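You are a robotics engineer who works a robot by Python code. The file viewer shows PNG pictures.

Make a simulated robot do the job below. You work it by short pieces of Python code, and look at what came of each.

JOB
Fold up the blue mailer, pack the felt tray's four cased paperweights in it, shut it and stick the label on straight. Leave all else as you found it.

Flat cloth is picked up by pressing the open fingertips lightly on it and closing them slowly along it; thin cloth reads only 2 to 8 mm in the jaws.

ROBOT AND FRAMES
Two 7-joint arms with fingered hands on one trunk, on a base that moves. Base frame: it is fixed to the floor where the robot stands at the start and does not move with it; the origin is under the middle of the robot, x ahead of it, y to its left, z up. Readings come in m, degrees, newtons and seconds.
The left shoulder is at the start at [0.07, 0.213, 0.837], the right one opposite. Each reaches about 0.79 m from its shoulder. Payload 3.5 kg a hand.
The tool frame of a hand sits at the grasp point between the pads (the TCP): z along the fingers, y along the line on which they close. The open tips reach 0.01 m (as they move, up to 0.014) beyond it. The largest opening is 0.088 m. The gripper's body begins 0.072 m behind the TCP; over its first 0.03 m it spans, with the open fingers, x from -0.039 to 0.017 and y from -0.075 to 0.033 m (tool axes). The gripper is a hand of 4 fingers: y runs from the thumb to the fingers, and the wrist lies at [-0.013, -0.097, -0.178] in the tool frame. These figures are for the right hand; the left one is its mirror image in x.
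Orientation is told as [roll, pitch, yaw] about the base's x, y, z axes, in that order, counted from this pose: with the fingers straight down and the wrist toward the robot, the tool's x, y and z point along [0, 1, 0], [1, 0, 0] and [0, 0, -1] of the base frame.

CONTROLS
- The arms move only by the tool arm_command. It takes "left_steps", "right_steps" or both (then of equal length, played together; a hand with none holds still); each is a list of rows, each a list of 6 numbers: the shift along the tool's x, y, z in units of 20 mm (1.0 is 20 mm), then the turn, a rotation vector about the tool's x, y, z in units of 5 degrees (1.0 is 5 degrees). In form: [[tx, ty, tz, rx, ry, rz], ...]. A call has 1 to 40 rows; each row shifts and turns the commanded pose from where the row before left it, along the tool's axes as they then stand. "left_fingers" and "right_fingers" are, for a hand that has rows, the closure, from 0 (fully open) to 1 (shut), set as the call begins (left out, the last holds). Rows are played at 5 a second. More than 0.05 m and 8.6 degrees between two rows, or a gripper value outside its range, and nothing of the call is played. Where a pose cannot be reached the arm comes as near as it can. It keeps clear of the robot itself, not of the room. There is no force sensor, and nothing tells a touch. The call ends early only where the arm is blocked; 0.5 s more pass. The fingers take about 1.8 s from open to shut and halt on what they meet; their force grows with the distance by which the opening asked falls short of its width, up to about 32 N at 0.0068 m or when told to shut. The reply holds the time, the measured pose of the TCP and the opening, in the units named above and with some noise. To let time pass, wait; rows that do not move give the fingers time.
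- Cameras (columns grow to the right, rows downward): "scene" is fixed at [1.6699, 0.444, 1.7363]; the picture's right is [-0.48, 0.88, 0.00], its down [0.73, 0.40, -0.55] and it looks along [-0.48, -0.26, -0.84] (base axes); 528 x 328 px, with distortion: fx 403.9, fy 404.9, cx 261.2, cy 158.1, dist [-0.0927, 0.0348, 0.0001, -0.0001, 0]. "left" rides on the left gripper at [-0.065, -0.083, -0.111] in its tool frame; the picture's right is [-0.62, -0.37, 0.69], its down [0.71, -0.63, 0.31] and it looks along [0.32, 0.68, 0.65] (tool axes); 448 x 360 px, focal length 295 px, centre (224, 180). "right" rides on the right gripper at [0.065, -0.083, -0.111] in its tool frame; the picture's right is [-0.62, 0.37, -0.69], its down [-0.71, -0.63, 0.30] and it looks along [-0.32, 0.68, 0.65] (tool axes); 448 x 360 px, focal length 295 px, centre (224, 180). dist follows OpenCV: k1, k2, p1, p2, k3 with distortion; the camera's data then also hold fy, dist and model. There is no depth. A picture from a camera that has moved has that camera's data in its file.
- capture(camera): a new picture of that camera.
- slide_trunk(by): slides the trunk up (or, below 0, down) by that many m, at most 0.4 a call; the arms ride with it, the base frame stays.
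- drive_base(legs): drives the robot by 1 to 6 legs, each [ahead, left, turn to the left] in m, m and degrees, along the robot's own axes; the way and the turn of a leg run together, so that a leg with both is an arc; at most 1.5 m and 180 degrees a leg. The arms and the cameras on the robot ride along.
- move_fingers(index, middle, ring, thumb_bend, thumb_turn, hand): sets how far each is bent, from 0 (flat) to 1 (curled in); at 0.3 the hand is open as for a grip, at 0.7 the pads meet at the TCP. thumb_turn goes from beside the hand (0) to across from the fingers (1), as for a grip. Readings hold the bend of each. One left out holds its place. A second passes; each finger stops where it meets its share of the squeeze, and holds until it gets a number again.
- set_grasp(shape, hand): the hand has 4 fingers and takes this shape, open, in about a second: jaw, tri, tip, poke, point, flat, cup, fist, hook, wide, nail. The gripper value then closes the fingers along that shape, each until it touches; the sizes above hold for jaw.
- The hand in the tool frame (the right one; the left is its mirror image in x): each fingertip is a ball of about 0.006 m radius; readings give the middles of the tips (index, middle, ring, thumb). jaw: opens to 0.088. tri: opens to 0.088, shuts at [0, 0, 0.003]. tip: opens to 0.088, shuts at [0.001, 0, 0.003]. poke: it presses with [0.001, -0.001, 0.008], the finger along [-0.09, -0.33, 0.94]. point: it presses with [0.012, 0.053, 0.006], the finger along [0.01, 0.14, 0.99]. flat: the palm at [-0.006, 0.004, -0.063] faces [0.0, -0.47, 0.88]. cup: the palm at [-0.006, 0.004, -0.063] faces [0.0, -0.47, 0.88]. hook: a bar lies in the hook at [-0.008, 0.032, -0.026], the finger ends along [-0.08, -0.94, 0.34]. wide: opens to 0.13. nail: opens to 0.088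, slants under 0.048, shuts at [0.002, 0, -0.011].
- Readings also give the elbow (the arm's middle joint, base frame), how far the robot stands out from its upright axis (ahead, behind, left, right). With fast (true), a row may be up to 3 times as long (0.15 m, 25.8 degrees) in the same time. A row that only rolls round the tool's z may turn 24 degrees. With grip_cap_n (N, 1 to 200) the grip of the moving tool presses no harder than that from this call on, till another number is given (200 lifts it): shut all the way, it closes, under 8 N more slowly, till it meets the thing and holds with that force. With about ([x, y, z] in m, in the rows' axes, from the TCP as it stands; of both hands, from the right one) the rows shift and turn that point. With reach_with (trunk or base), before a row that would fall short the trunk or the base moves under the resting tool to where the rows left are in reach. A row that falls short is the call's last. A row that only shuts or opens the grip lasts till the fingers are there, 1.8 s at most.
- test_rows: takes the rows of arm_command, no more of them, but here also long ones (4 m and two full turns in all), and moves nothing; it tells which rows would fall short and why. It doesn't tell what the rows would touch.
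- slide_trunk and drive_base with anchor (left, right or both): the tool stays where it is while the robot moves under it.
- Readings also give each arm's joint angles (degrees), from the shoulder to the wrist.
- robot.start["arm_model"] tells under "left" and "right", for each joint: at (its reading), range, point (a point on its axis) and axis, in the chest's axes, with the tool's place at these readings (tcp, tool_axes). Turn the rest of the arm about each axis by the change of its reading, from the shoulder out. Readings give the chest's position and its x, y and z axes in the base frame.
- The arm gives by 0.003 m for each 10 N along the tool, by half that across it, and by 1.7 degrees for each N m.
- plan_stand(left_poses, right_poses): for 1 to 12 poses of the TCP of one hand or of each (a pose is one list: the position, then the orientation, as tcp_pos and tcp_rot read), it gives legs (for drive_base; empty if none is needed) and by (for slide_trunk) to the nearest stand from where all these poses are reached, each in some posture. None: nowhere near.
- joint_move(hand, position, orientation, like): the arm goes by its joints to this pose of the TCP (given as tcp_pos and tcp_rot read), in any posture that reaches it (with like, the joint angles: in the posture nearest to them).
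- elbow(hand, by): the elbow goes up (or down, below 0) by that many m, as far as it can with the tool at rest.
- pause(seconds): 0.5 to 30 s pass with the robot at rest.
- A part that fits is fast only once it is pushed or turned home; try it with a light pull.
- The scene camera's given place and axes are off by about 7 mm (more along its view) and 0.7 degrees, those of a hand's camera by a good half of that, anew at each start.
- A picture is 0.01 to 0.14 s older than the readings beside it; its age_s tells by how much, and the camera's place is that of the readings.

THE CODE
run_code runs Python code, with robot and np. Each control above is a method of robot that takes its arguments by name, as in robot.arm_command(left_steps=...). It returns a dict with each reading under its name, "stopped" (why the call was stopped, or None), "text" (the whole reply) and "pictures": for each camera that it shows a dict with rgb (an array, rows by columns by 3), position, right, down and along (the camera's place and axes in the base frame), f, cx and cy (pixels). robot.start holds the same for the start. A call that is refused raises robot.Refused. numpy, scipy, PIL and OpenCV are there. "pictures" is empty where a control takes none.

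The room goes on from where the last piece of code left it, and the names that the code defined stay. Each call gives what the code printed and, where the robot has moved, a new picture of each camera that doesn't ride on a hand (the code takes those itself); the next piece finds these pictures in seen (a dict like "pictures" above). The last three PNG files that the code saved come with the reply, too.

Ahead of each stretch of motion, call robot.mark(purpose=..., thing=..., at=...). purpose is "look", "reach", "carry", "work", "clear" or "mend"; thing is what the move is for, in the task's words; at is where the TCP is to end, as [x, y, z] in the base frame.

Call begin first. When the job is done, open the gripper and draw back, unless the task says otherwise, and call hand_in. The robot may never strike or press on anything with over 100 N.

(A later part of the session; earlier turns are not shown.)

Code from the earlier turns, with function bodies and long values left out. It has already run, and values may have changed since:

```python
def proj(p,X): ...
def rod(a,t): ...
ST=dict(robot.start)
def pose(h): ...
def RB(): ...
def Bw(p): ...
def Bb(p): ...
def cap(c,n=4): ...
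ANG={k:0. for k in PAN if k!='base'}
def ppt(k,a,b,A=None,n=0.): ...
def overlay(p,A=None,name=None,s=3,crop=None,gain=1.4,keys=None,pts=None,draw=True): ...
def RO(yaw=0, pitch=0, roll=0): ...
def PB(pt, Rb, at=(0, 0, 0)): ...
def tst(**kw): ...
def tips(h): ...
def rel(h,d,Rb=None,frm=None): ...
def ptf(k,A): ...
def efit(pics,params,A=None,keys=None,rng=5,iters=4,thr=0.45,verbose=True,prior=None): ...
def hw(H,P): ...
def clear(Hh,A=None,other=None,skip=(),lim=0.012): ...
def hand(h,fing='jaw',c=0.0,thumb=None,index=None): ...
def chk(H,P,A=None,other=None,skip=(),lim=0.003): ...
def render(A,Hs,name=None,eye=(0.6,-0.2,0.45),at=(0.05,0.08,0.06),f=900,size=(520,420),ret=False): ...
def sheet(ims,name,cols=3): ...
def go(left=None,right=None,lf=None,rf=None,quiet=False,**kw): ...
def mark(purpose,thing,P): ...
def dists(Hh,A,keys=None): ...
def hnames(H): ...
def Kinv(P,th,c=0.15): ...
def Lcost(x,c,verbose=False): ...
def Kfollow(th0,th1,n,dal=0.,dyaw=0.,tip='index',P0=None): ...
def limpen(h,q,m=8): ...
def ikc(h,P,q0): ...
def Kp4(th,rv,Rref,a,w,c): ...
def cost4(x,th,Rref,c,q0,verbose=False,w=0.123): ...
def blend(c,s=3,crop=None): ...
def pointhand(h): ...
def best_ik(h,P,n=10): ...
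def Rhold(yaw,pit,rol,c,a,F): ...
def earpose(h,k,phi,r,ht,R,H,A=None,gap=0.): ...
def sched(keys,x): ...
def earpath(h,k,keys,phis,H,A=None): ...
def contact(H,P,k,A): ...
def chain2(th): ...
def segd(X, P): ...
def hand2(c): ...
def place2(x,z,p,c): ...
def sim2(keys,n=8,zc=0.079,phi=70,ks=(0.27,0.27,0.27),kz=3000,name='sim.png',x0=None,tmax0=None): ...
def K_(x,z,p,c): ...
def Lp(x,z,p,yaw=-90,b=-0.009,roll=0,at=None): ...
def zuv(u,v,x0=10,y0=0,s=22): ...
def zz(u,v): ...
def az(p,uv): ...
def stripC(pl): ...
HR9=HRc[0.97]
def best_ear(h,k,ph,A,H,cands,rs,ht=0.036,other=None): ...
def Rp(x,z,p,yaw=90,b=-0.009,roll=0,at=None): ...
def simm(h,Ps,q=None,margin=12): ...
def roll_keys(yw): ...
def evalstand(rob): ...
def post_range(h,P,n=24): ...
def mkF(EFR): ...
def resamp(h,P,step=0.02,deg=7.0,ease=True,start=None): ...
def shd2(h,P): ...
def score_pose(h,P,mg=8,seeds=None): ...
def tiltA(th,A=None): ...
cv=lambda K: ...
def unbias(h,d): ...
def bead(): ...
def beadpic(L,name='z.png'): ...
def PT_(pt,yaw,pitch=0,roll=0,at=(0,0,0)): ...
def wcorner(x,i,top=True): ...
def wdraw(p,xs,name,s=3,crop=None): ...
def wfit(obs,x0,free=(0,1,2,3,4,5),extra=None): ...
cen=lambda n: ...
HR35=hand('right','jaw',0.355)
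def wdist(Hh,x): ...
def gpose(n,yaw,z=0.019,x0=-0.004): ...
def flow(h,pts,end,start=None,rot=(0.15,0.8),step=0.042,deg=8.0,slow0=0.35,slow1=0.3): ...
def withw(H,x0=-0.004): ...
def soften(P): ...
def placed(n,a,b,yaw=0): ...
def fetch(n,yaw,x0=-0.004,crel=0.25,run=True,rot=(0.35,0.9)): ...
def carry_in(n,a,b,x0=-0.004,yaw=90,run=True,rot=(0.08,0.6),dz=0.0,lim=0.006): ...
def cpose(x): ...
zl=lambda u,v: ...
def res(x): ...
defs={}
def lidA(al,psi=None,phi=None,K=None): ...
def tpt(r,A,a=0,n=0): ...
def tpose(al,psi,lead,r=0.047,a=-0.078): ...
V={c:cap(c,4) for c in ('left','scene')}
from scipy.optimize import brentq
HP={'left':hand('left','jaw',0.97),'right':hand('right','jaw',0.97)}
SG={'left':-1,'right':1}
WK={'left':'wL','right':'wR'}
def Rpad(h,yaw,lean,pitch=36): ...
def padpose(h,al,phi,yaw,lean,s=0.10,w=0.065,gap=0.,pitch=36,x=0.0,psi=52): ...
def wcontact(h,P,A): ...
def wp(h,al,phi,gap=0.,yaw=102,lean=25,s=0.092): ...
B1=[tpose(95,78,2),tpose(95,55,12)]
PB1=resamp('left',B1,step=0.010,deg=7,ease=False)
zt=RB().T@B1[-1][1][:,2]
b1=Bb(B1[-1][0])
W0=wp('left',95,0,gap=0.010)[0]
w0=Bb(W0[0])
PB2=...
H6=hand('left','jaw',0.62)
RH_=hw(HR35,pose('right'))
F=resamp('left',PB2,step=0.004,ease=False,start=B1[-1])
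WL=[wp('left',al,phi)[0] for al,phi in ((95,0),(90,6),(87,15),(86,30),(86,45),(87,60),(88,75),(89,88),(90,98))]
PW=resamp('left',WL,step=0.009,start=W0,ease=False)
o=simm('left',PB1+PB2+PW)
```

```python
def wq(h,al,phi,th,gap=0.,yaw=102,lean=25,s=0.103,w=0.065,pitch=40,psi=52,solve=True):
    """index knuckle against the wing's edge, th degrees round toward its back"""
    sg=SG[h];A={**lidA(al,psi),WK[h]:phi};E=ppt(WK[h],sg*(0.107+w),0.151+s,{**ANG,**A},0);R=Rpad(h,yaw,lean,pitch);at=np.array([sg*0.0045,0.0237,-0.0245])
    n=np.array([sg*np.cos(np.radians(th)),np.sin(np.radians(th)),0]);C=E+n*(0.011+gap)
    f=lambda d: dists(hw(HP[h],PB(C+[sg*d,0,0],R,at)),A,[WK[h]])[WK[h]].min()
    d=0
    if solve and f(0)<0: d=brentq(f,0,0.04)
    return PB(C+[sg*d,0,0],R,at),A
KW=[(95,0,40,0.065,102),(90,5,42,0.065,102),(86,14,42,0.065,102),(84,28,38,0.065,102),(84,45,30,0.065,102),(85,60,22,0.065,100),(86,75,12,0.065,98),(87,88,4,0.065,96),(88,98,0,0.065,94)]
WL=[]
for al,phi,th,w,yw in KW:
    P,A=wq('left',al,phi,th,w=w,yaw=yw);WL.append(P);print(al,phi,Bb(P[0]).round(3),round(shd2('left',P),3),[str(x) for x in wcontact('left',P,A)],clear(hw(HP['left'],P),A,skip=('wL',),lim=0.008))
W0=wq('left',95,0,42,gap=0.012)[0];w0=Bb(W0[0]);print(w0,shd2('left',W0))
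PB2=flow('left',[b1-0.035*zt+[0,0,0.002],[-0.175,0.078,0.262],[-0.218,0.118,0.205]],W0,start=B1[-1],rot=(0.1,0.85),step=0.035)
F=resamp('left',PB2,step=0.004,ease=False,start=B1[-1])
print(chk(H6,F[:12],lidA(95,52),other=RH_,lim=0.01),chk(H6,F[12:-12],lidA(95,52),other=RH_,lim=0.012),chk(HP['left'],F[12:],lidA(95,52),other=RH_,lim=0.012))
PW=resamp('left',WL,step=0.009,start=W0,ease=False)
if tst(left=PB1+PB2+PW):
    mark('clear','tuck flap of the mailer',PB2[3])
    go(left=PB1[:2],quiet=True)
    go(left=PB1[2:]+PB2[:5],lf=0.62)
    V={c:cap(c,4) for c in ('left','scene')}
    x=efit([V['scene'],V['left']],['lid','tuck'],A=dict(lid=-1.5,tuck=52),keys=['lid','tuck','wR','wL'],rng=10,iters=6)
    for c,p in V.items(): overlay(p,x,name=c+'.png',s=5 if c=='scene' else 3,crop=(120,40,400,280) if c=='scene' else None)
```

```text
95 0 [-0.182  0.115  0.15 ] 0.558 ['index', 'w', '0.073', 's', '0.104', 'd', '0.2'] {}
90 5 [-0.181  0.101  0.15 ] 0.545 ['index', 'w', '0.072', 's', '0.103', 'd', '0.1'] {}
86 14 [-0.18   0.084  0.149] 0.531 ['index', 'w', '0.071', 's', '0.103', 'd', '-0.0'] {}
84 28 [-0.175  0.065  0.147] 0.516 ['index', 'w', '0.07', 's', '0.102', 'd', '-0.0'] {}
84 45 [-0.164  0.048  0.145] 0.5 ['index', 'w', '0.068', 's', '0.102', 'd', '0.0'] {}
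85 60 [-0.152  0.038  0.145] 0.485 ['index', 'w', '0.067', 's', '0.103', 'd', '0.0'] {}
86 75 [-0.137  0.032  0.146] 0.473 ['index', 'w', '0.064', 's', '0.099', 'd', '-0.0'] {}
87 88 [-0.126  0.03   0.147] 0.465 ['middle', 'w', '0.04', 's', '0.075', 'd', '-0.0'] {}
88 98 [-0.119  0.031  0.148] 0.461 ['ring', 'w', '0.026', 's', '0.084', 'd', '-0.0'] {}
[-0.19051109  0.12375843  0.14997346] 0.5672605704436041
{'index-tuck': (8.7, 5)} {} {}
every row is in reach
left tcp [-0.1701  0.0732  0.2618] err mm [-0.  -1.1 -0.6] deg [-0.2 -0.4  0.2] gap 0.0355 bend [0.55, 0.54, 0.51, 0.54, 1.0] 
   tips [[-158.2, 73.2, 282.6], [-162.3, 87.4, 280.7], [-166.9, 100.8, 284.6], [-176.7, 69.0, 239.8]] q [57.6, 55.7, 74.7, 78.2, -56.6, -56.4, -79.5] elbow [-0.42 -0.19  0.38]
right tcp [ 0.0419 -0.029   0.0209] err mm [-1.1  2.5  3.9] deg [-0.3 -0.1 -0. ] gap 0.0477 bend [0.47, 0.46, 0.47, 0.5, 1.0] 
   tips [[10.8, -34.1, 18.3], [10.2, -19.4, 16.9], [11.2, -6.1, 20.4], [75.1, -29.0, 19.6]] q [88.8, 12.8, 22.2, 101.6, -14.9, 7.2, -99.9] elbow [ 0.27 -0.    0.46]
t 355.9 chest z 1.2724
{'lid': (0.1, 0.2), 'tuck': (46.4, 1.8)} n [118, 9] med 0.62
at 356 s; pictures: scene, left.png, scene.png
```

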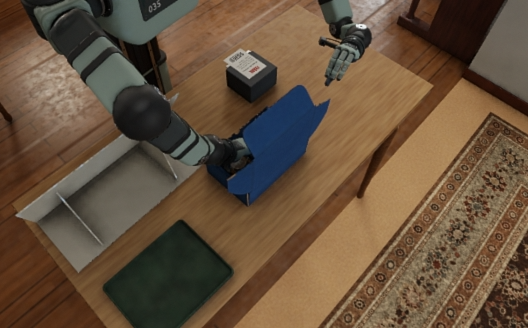

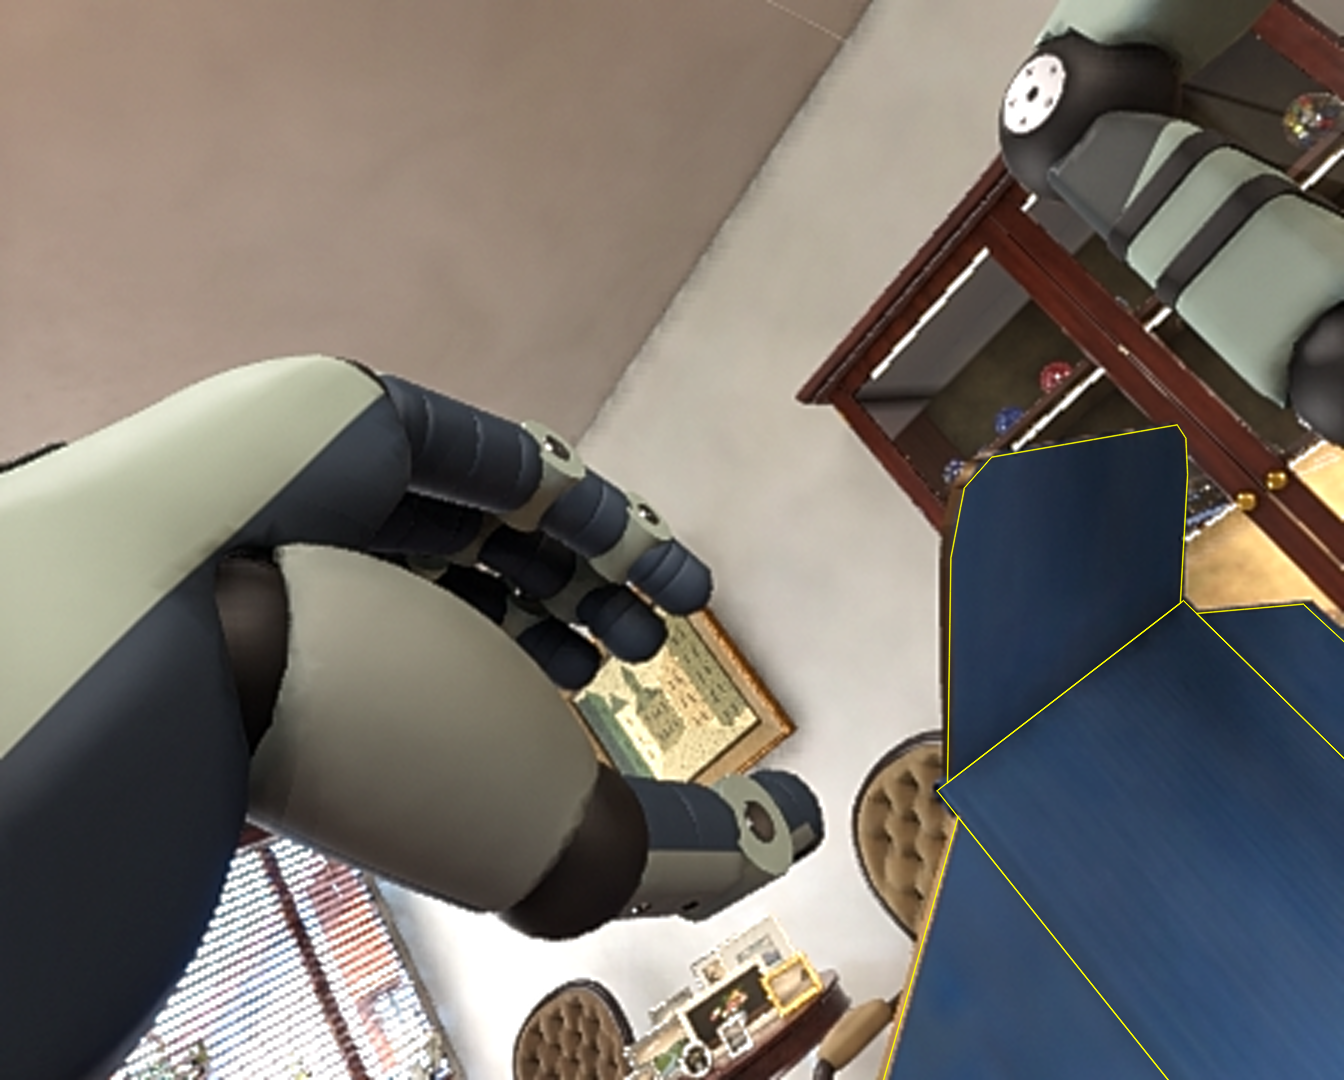

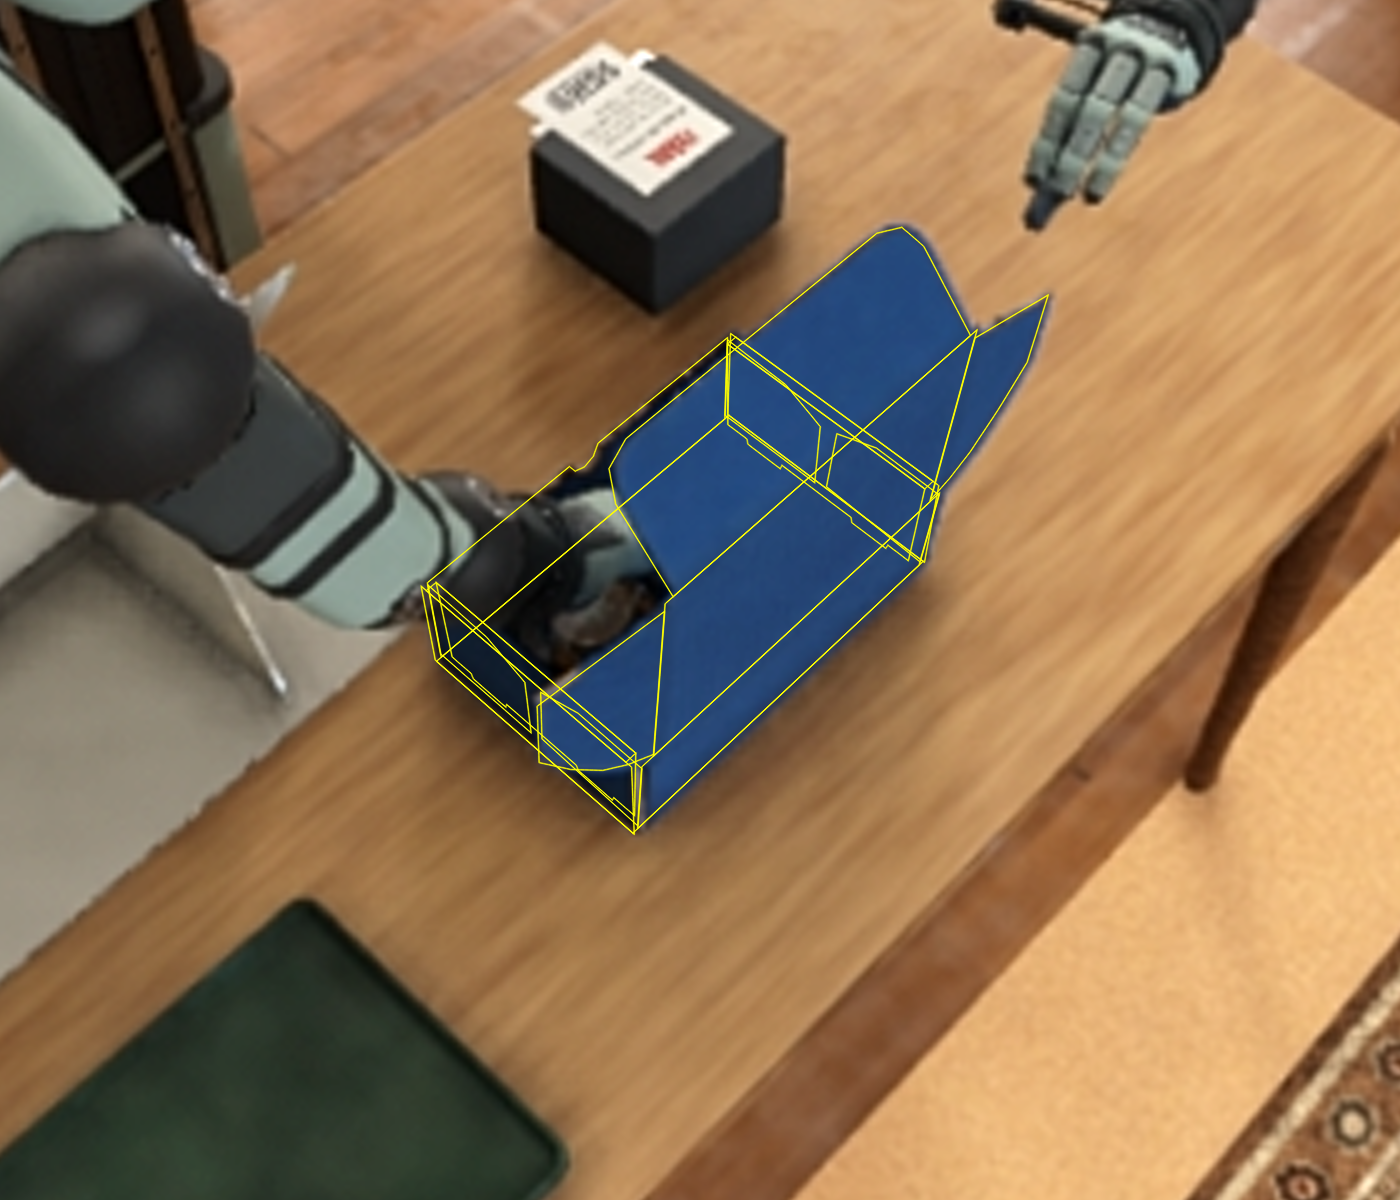

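```python
ANG['tuck']=47;ANG['lid']=0.0
W0=wq('left',93.5,0,42,gap=0.011)[0]
P=PB2[5:-2]+resamp('left',[W0],step=0.012,start=PB2[-3],ease=False)
mark('reach','left wing of the lid',W0)
print(chk(HP['left'],resamp('left',P,step=0.004,ease=False),lim=0.012))
go(left=P,lf=0.97)
V={c:cap(c,4) for c in ('left','scene')}
for c,p in V.items(): overlay(p,None,name=c+'.png',s=5 if c=='scene' else 3,crop=(120,40,400,280) if c=='scene' else None,pts=list(Bw(tips('left'))))
print(ST['left_fingertips'])
```

```text
{'index-wL': (11.1, 38)}
left tcp [-0.1894  0.1205  0.1506] err mm [0.4 0.1 0.4] deg [-0.2 -0.5  0.1] gap 0.0026 bend [0.69, 0.69, 0.69, 0.68, 1.0] 
   tips [[-182.7, 113.9, 150.5], [-179.7, 126.0, 155.1], [-179.1, 138.2, 163.6], [-194.2, 123.6, 145.4]] q [62.2, 30.9, 66.8, 30.5, -51.0, -88.9, -105.7] elbow [-0.33 -0.11  0.36]
right tcp [ 0.0419 -0.029   0.0209] err mm [-1.1  2.5  3.9] deg [-0.2  0.1 -0.2] gap 0.0477 bend [0.47, 0.46, 0.47, 0.5, 1.0] 
   tips [[10.8, -34.0, 18.4], [9.9, -19.7, 15.9], [10.3, -4.1, 19.6], [75.1, -29.1, 19.4]] q [88.8, 12.8, 22.2, 101.7, -14.9, 7.5, -100.0] elbow [ 0.27 -0.    0.46]
t 358.4 chest z 1.2718
[[-0.0045, 0.0076, 0.003], [0.0088, 0.0073, 0.0039], [0.0232, 0.0071, 0.0004], [-0.0003, -0.0076, 0.0015]]
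at 358 s; pictures: scene, left.png, scene.png
```

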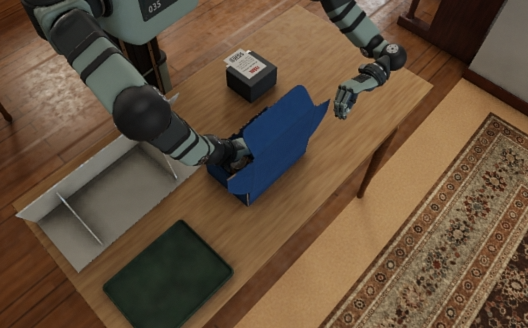

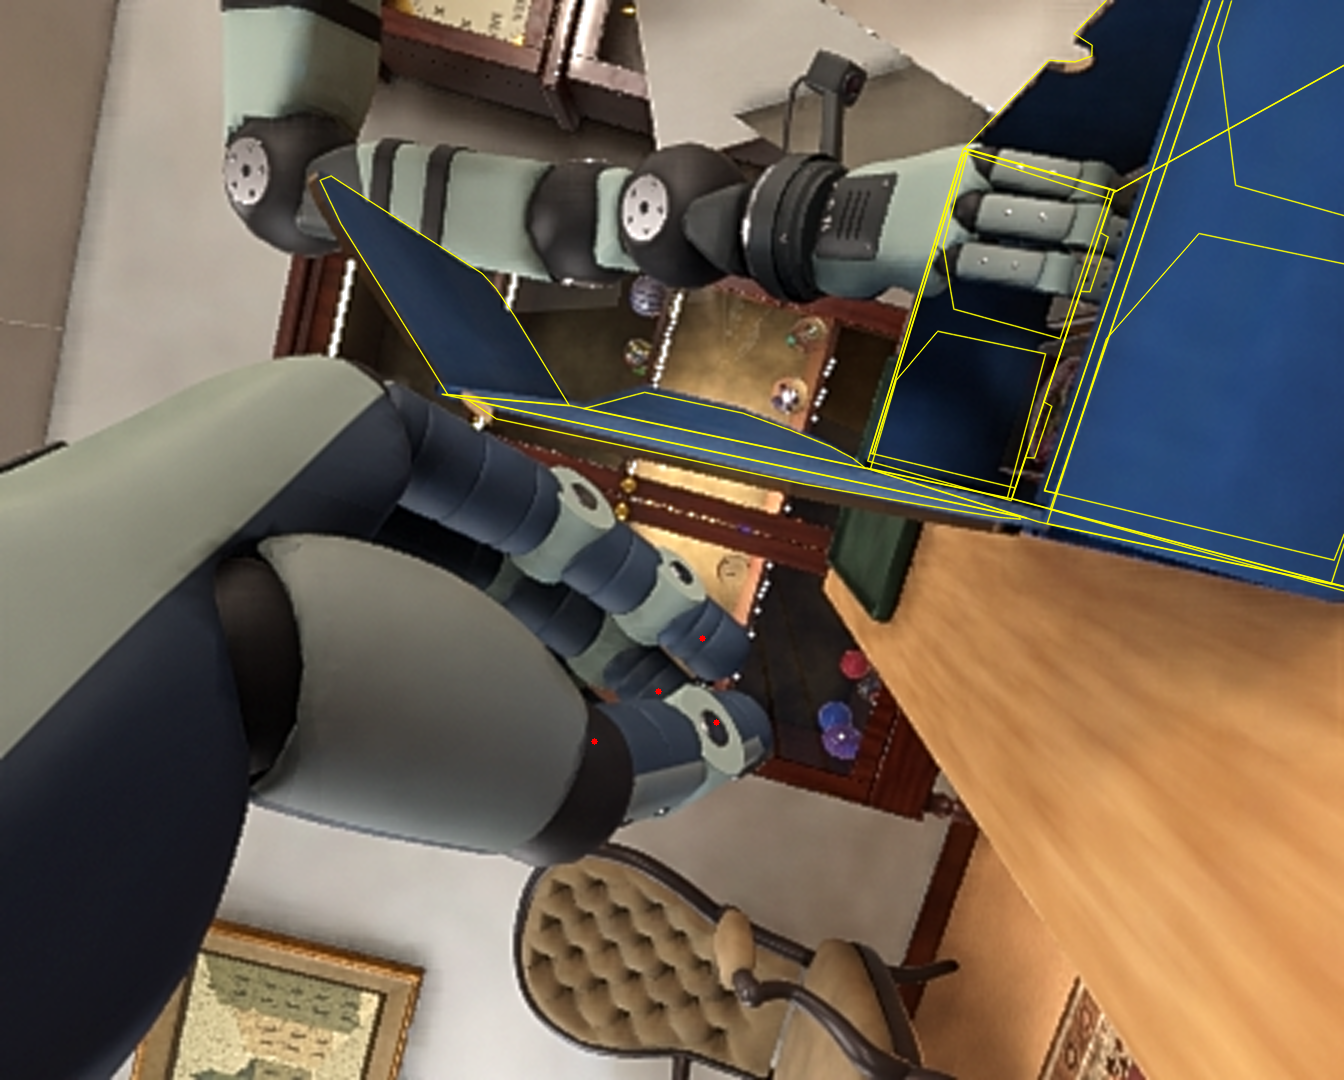

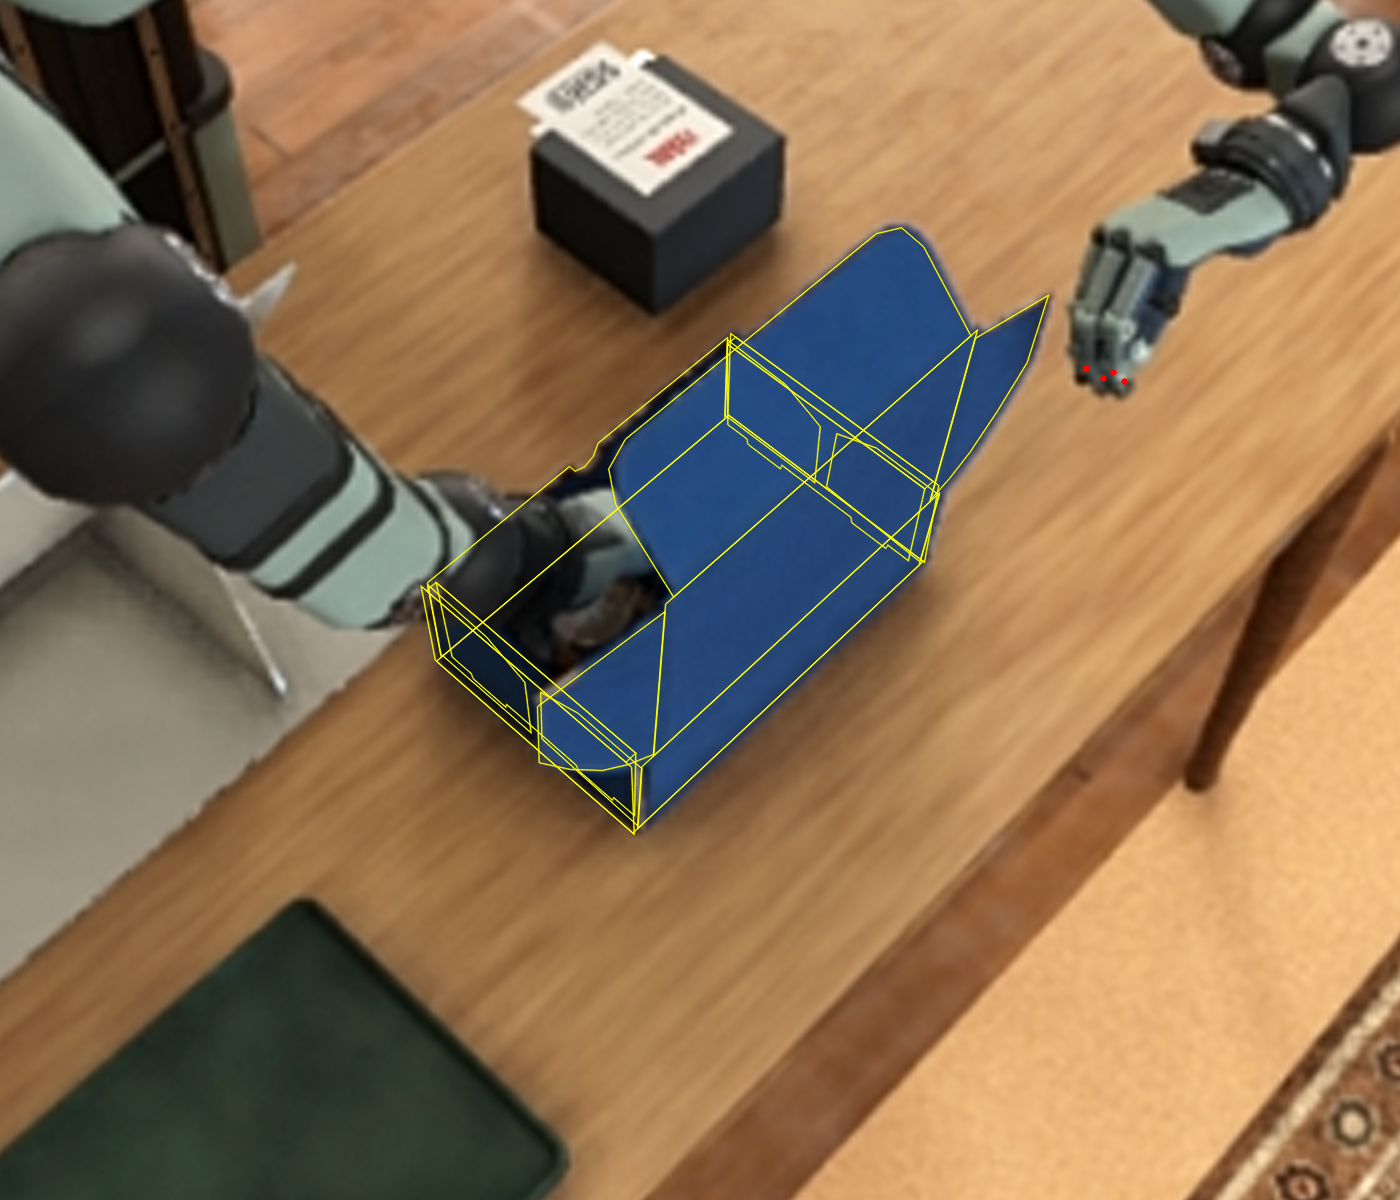

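```python
p,R=pose('left')
print(proj(V['left'],np.array([p+R@np.array(q) for q in ([-0.0115,0.0237,-0.0245],[-0.0105,0.0123,-0.0055])]))*3)
KW=[(93.5,0,40,102),(89,5,42,102),(85.5,14,42,102),(84,28,38,102),(84,45,30,102),(85,60,22,100),(86,75,12,98),(87,88,4,96),(88,98,0,94)]
WL=[wq('left',al,phi,th,yaw=yw,psi=47)[0] for al,phi,th,yw in KW]
P=resamp('left',WL[:4],step=0.009,ease=False);print(len(P))
Pr=[rel('right',[0,0,-0.001*min(1,(i+1)/3)]) for i in range(len(P))]
mark('work','left wing of the lid',WL[-1])
go(left=P,right=Pr)
V={c:cap(c,4) for c in ('left','scene','right')}
x=efit([V['scene'],V['left']],['lid','wL','da','db','dth'],A=dict(lid=9,wL=28),rng=8,iters=6)
for c,p in V.items(): overlay(p,x,name=c+'.png',s=5 if c=='scene' else 3,crop=(120,40,400,280) if c=='scene' else None)
```

```text
[[574.76574586 496.44663586]
 [678.97154989 581.05094177]]
7
left tcp [-0.1751  0.0645  0.1451] err mm [-0.4 -0.5 -1.5] deg [-0.1 -0.4  0.1] gap 0.0026 bend [0.69, 0.69, 0.69, 0.68, 1.0] 
   tips [[-168.5, 58.0, 145.0], [-165.4, 70.1, 149.6], [-164.9, 82.3, 158.1], [-179.9, 67.7, 139.9]] q [73.7, 34.8, 30.5, 50.3, -76.8, -61.3, -96.1] elbow [-0.36 -0.11  0.4 ]
right tcp [ 0.0417 -0.029   0.0208] err mm [-1.3  2.5  4.8] deg [-0.2  0.  -0.2] gap 0.0477 bend [0.47, 0.46, 0.47, 0.5, 1.0] 
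   tips [[10.6, -34.0, 18.2], [9.7, -19.7, 15.8], [10.1, -4.1, 19.4], [74.9, -29.1, 19.4]] q [88.6, 12.8, 22.2, 101.6, -14.9, 7.5, -100.0] elbow [ 0.27 -0.    0.46]
t 360.3 chest z 1.2738
{'lid': (11.0, 0.2), 'wL': (27.1, 0.4), 'da': (1.7, 0.2), 'db': (3.0, 0.2), 'dth': (-0.3, 0.1)} n [382, 163] med 0.76
at 360 s; pictures: scene, left.png, scene.png, right.png
```

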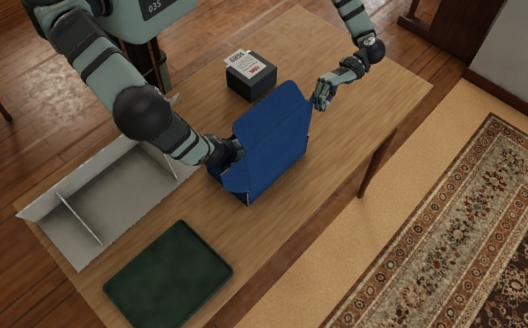

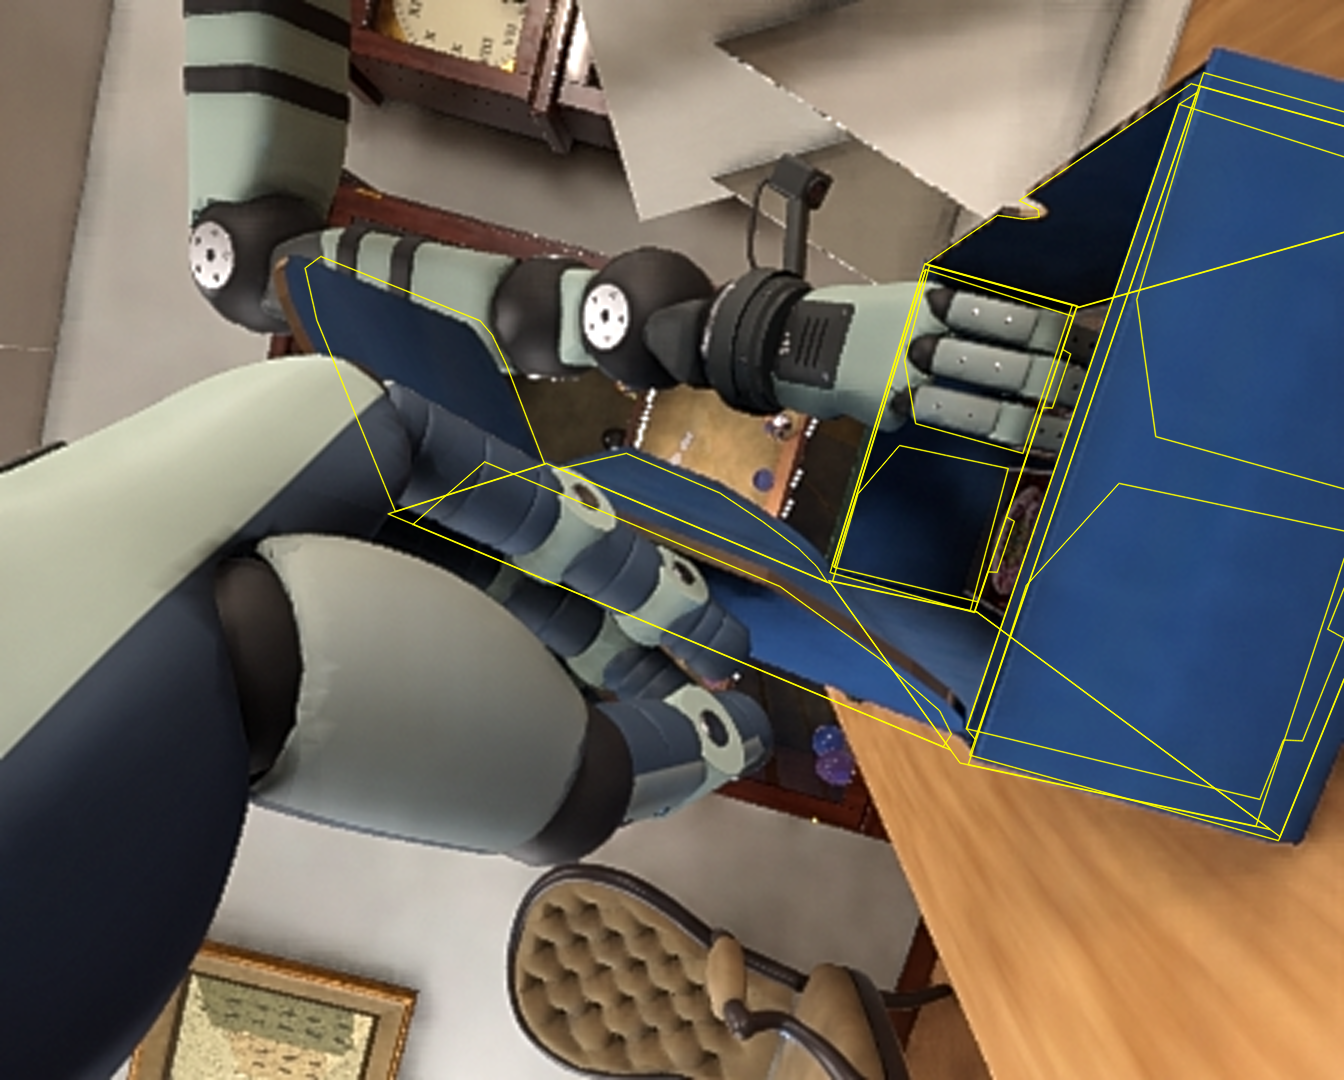

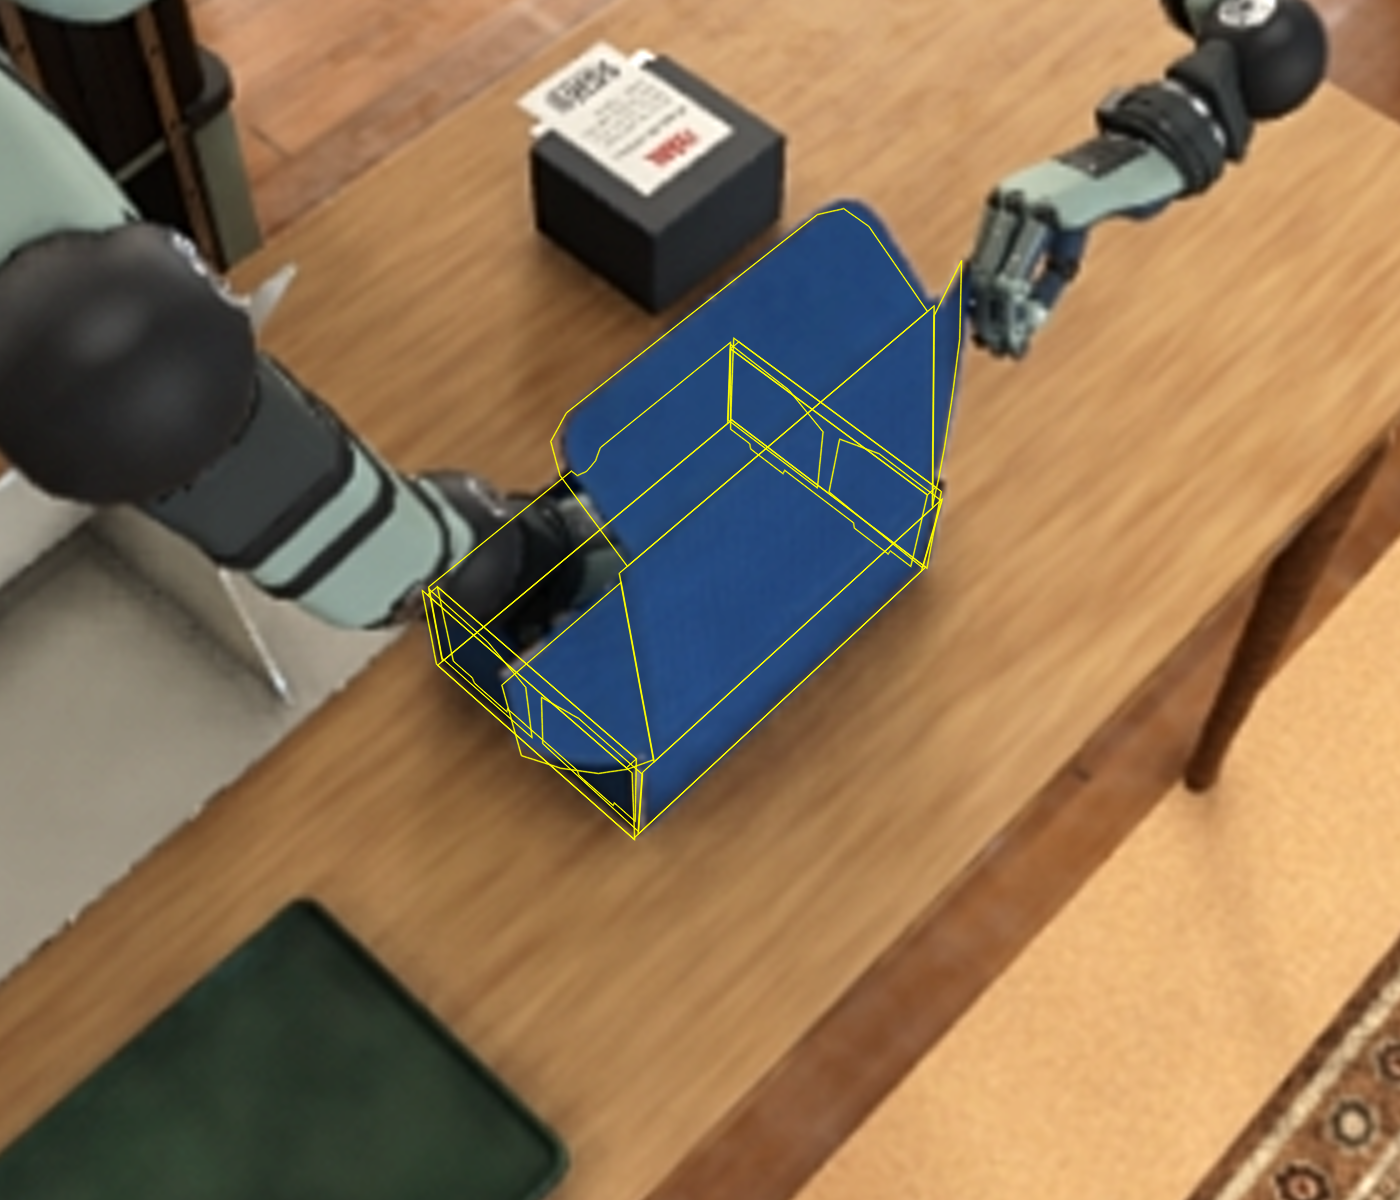

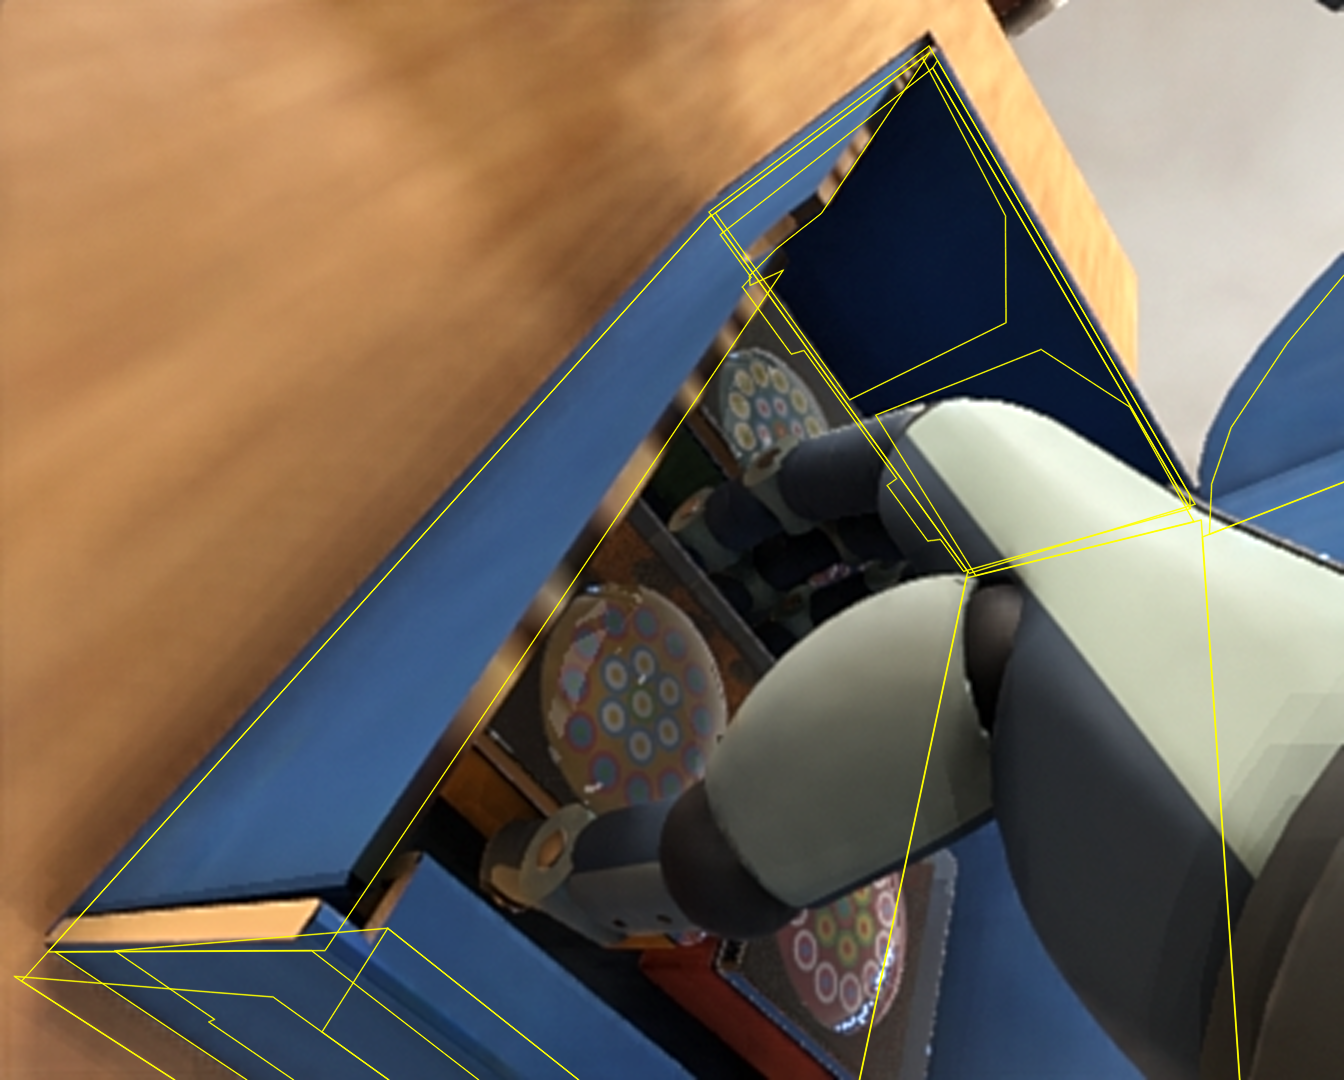

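```python
P=resamp('left',WL[4:],step=0.010,ease=False);print(len(P))
go(left=P)
V={c:cap(c,4) for c in ('left','scene','right')}
x=efit([V['scene'],V['left'],V['right']],['lid','wL','tuck','da','db','dth'],A=dict(lid=6,wL=95),rng=8,iters=6)
for c,p in V.items(): overlay(p,x,name=c+'.png',s=5 if c=='scene' else 3,crop=(120,40,400,280) if c=='scene' else None)
```

```text
8
left tcp [-0.1194  0.0308  0.1464] err mm [-0.5 -0.5 -1.6] deg [-0.2  0.  -0.2] gap 0.0038 bend [0.69, 0.68, 0.7, 0.68, 1.0] 
   tips [[-112.0, 25.1, 146.6], [-110.7, 36.9, 152.4], [-113.1, 49.4, 159.9], [-124.3, 33.4, 140.9]] q [87.5, 31.9, 11.4, 80.6, -68.4, -37.1, -116.8] elbow [-0.35 -0.09  0.45]
right tcp [ 0.0417 -0.029   0.0208] err mm [-1.3  2.5  4.8] deg [-0.2  0.  -0.2] gap 0.0477 bend [0.47, 0.46, 0.47, 0.5, 1.0] 
   tips [[10.6, -34.0, 18.2], [9.7, -19.7, 15.8], [10.1, -4.1, 19.4], [74.9, -29.1, 19.4]] q [88.9, 12.8, 22.2, 101.9, -14.8, 7.5, -99.9] elbow [ 0.27 -0.    0.46]
t 362.4 chest z 1.2718
{'lid': (8.5, 0.2), 'wL': (100.0, 1.2), 'tuck': (38.5, 1.5), 'da': (0.4, 0.2), 'db': (1.4, 0.1), 'dth': (-0.8, 0.1)} n [408, 73, 79] med 0.73
at 362 s; pictures: scene, left.png, scene.png, right.png
```

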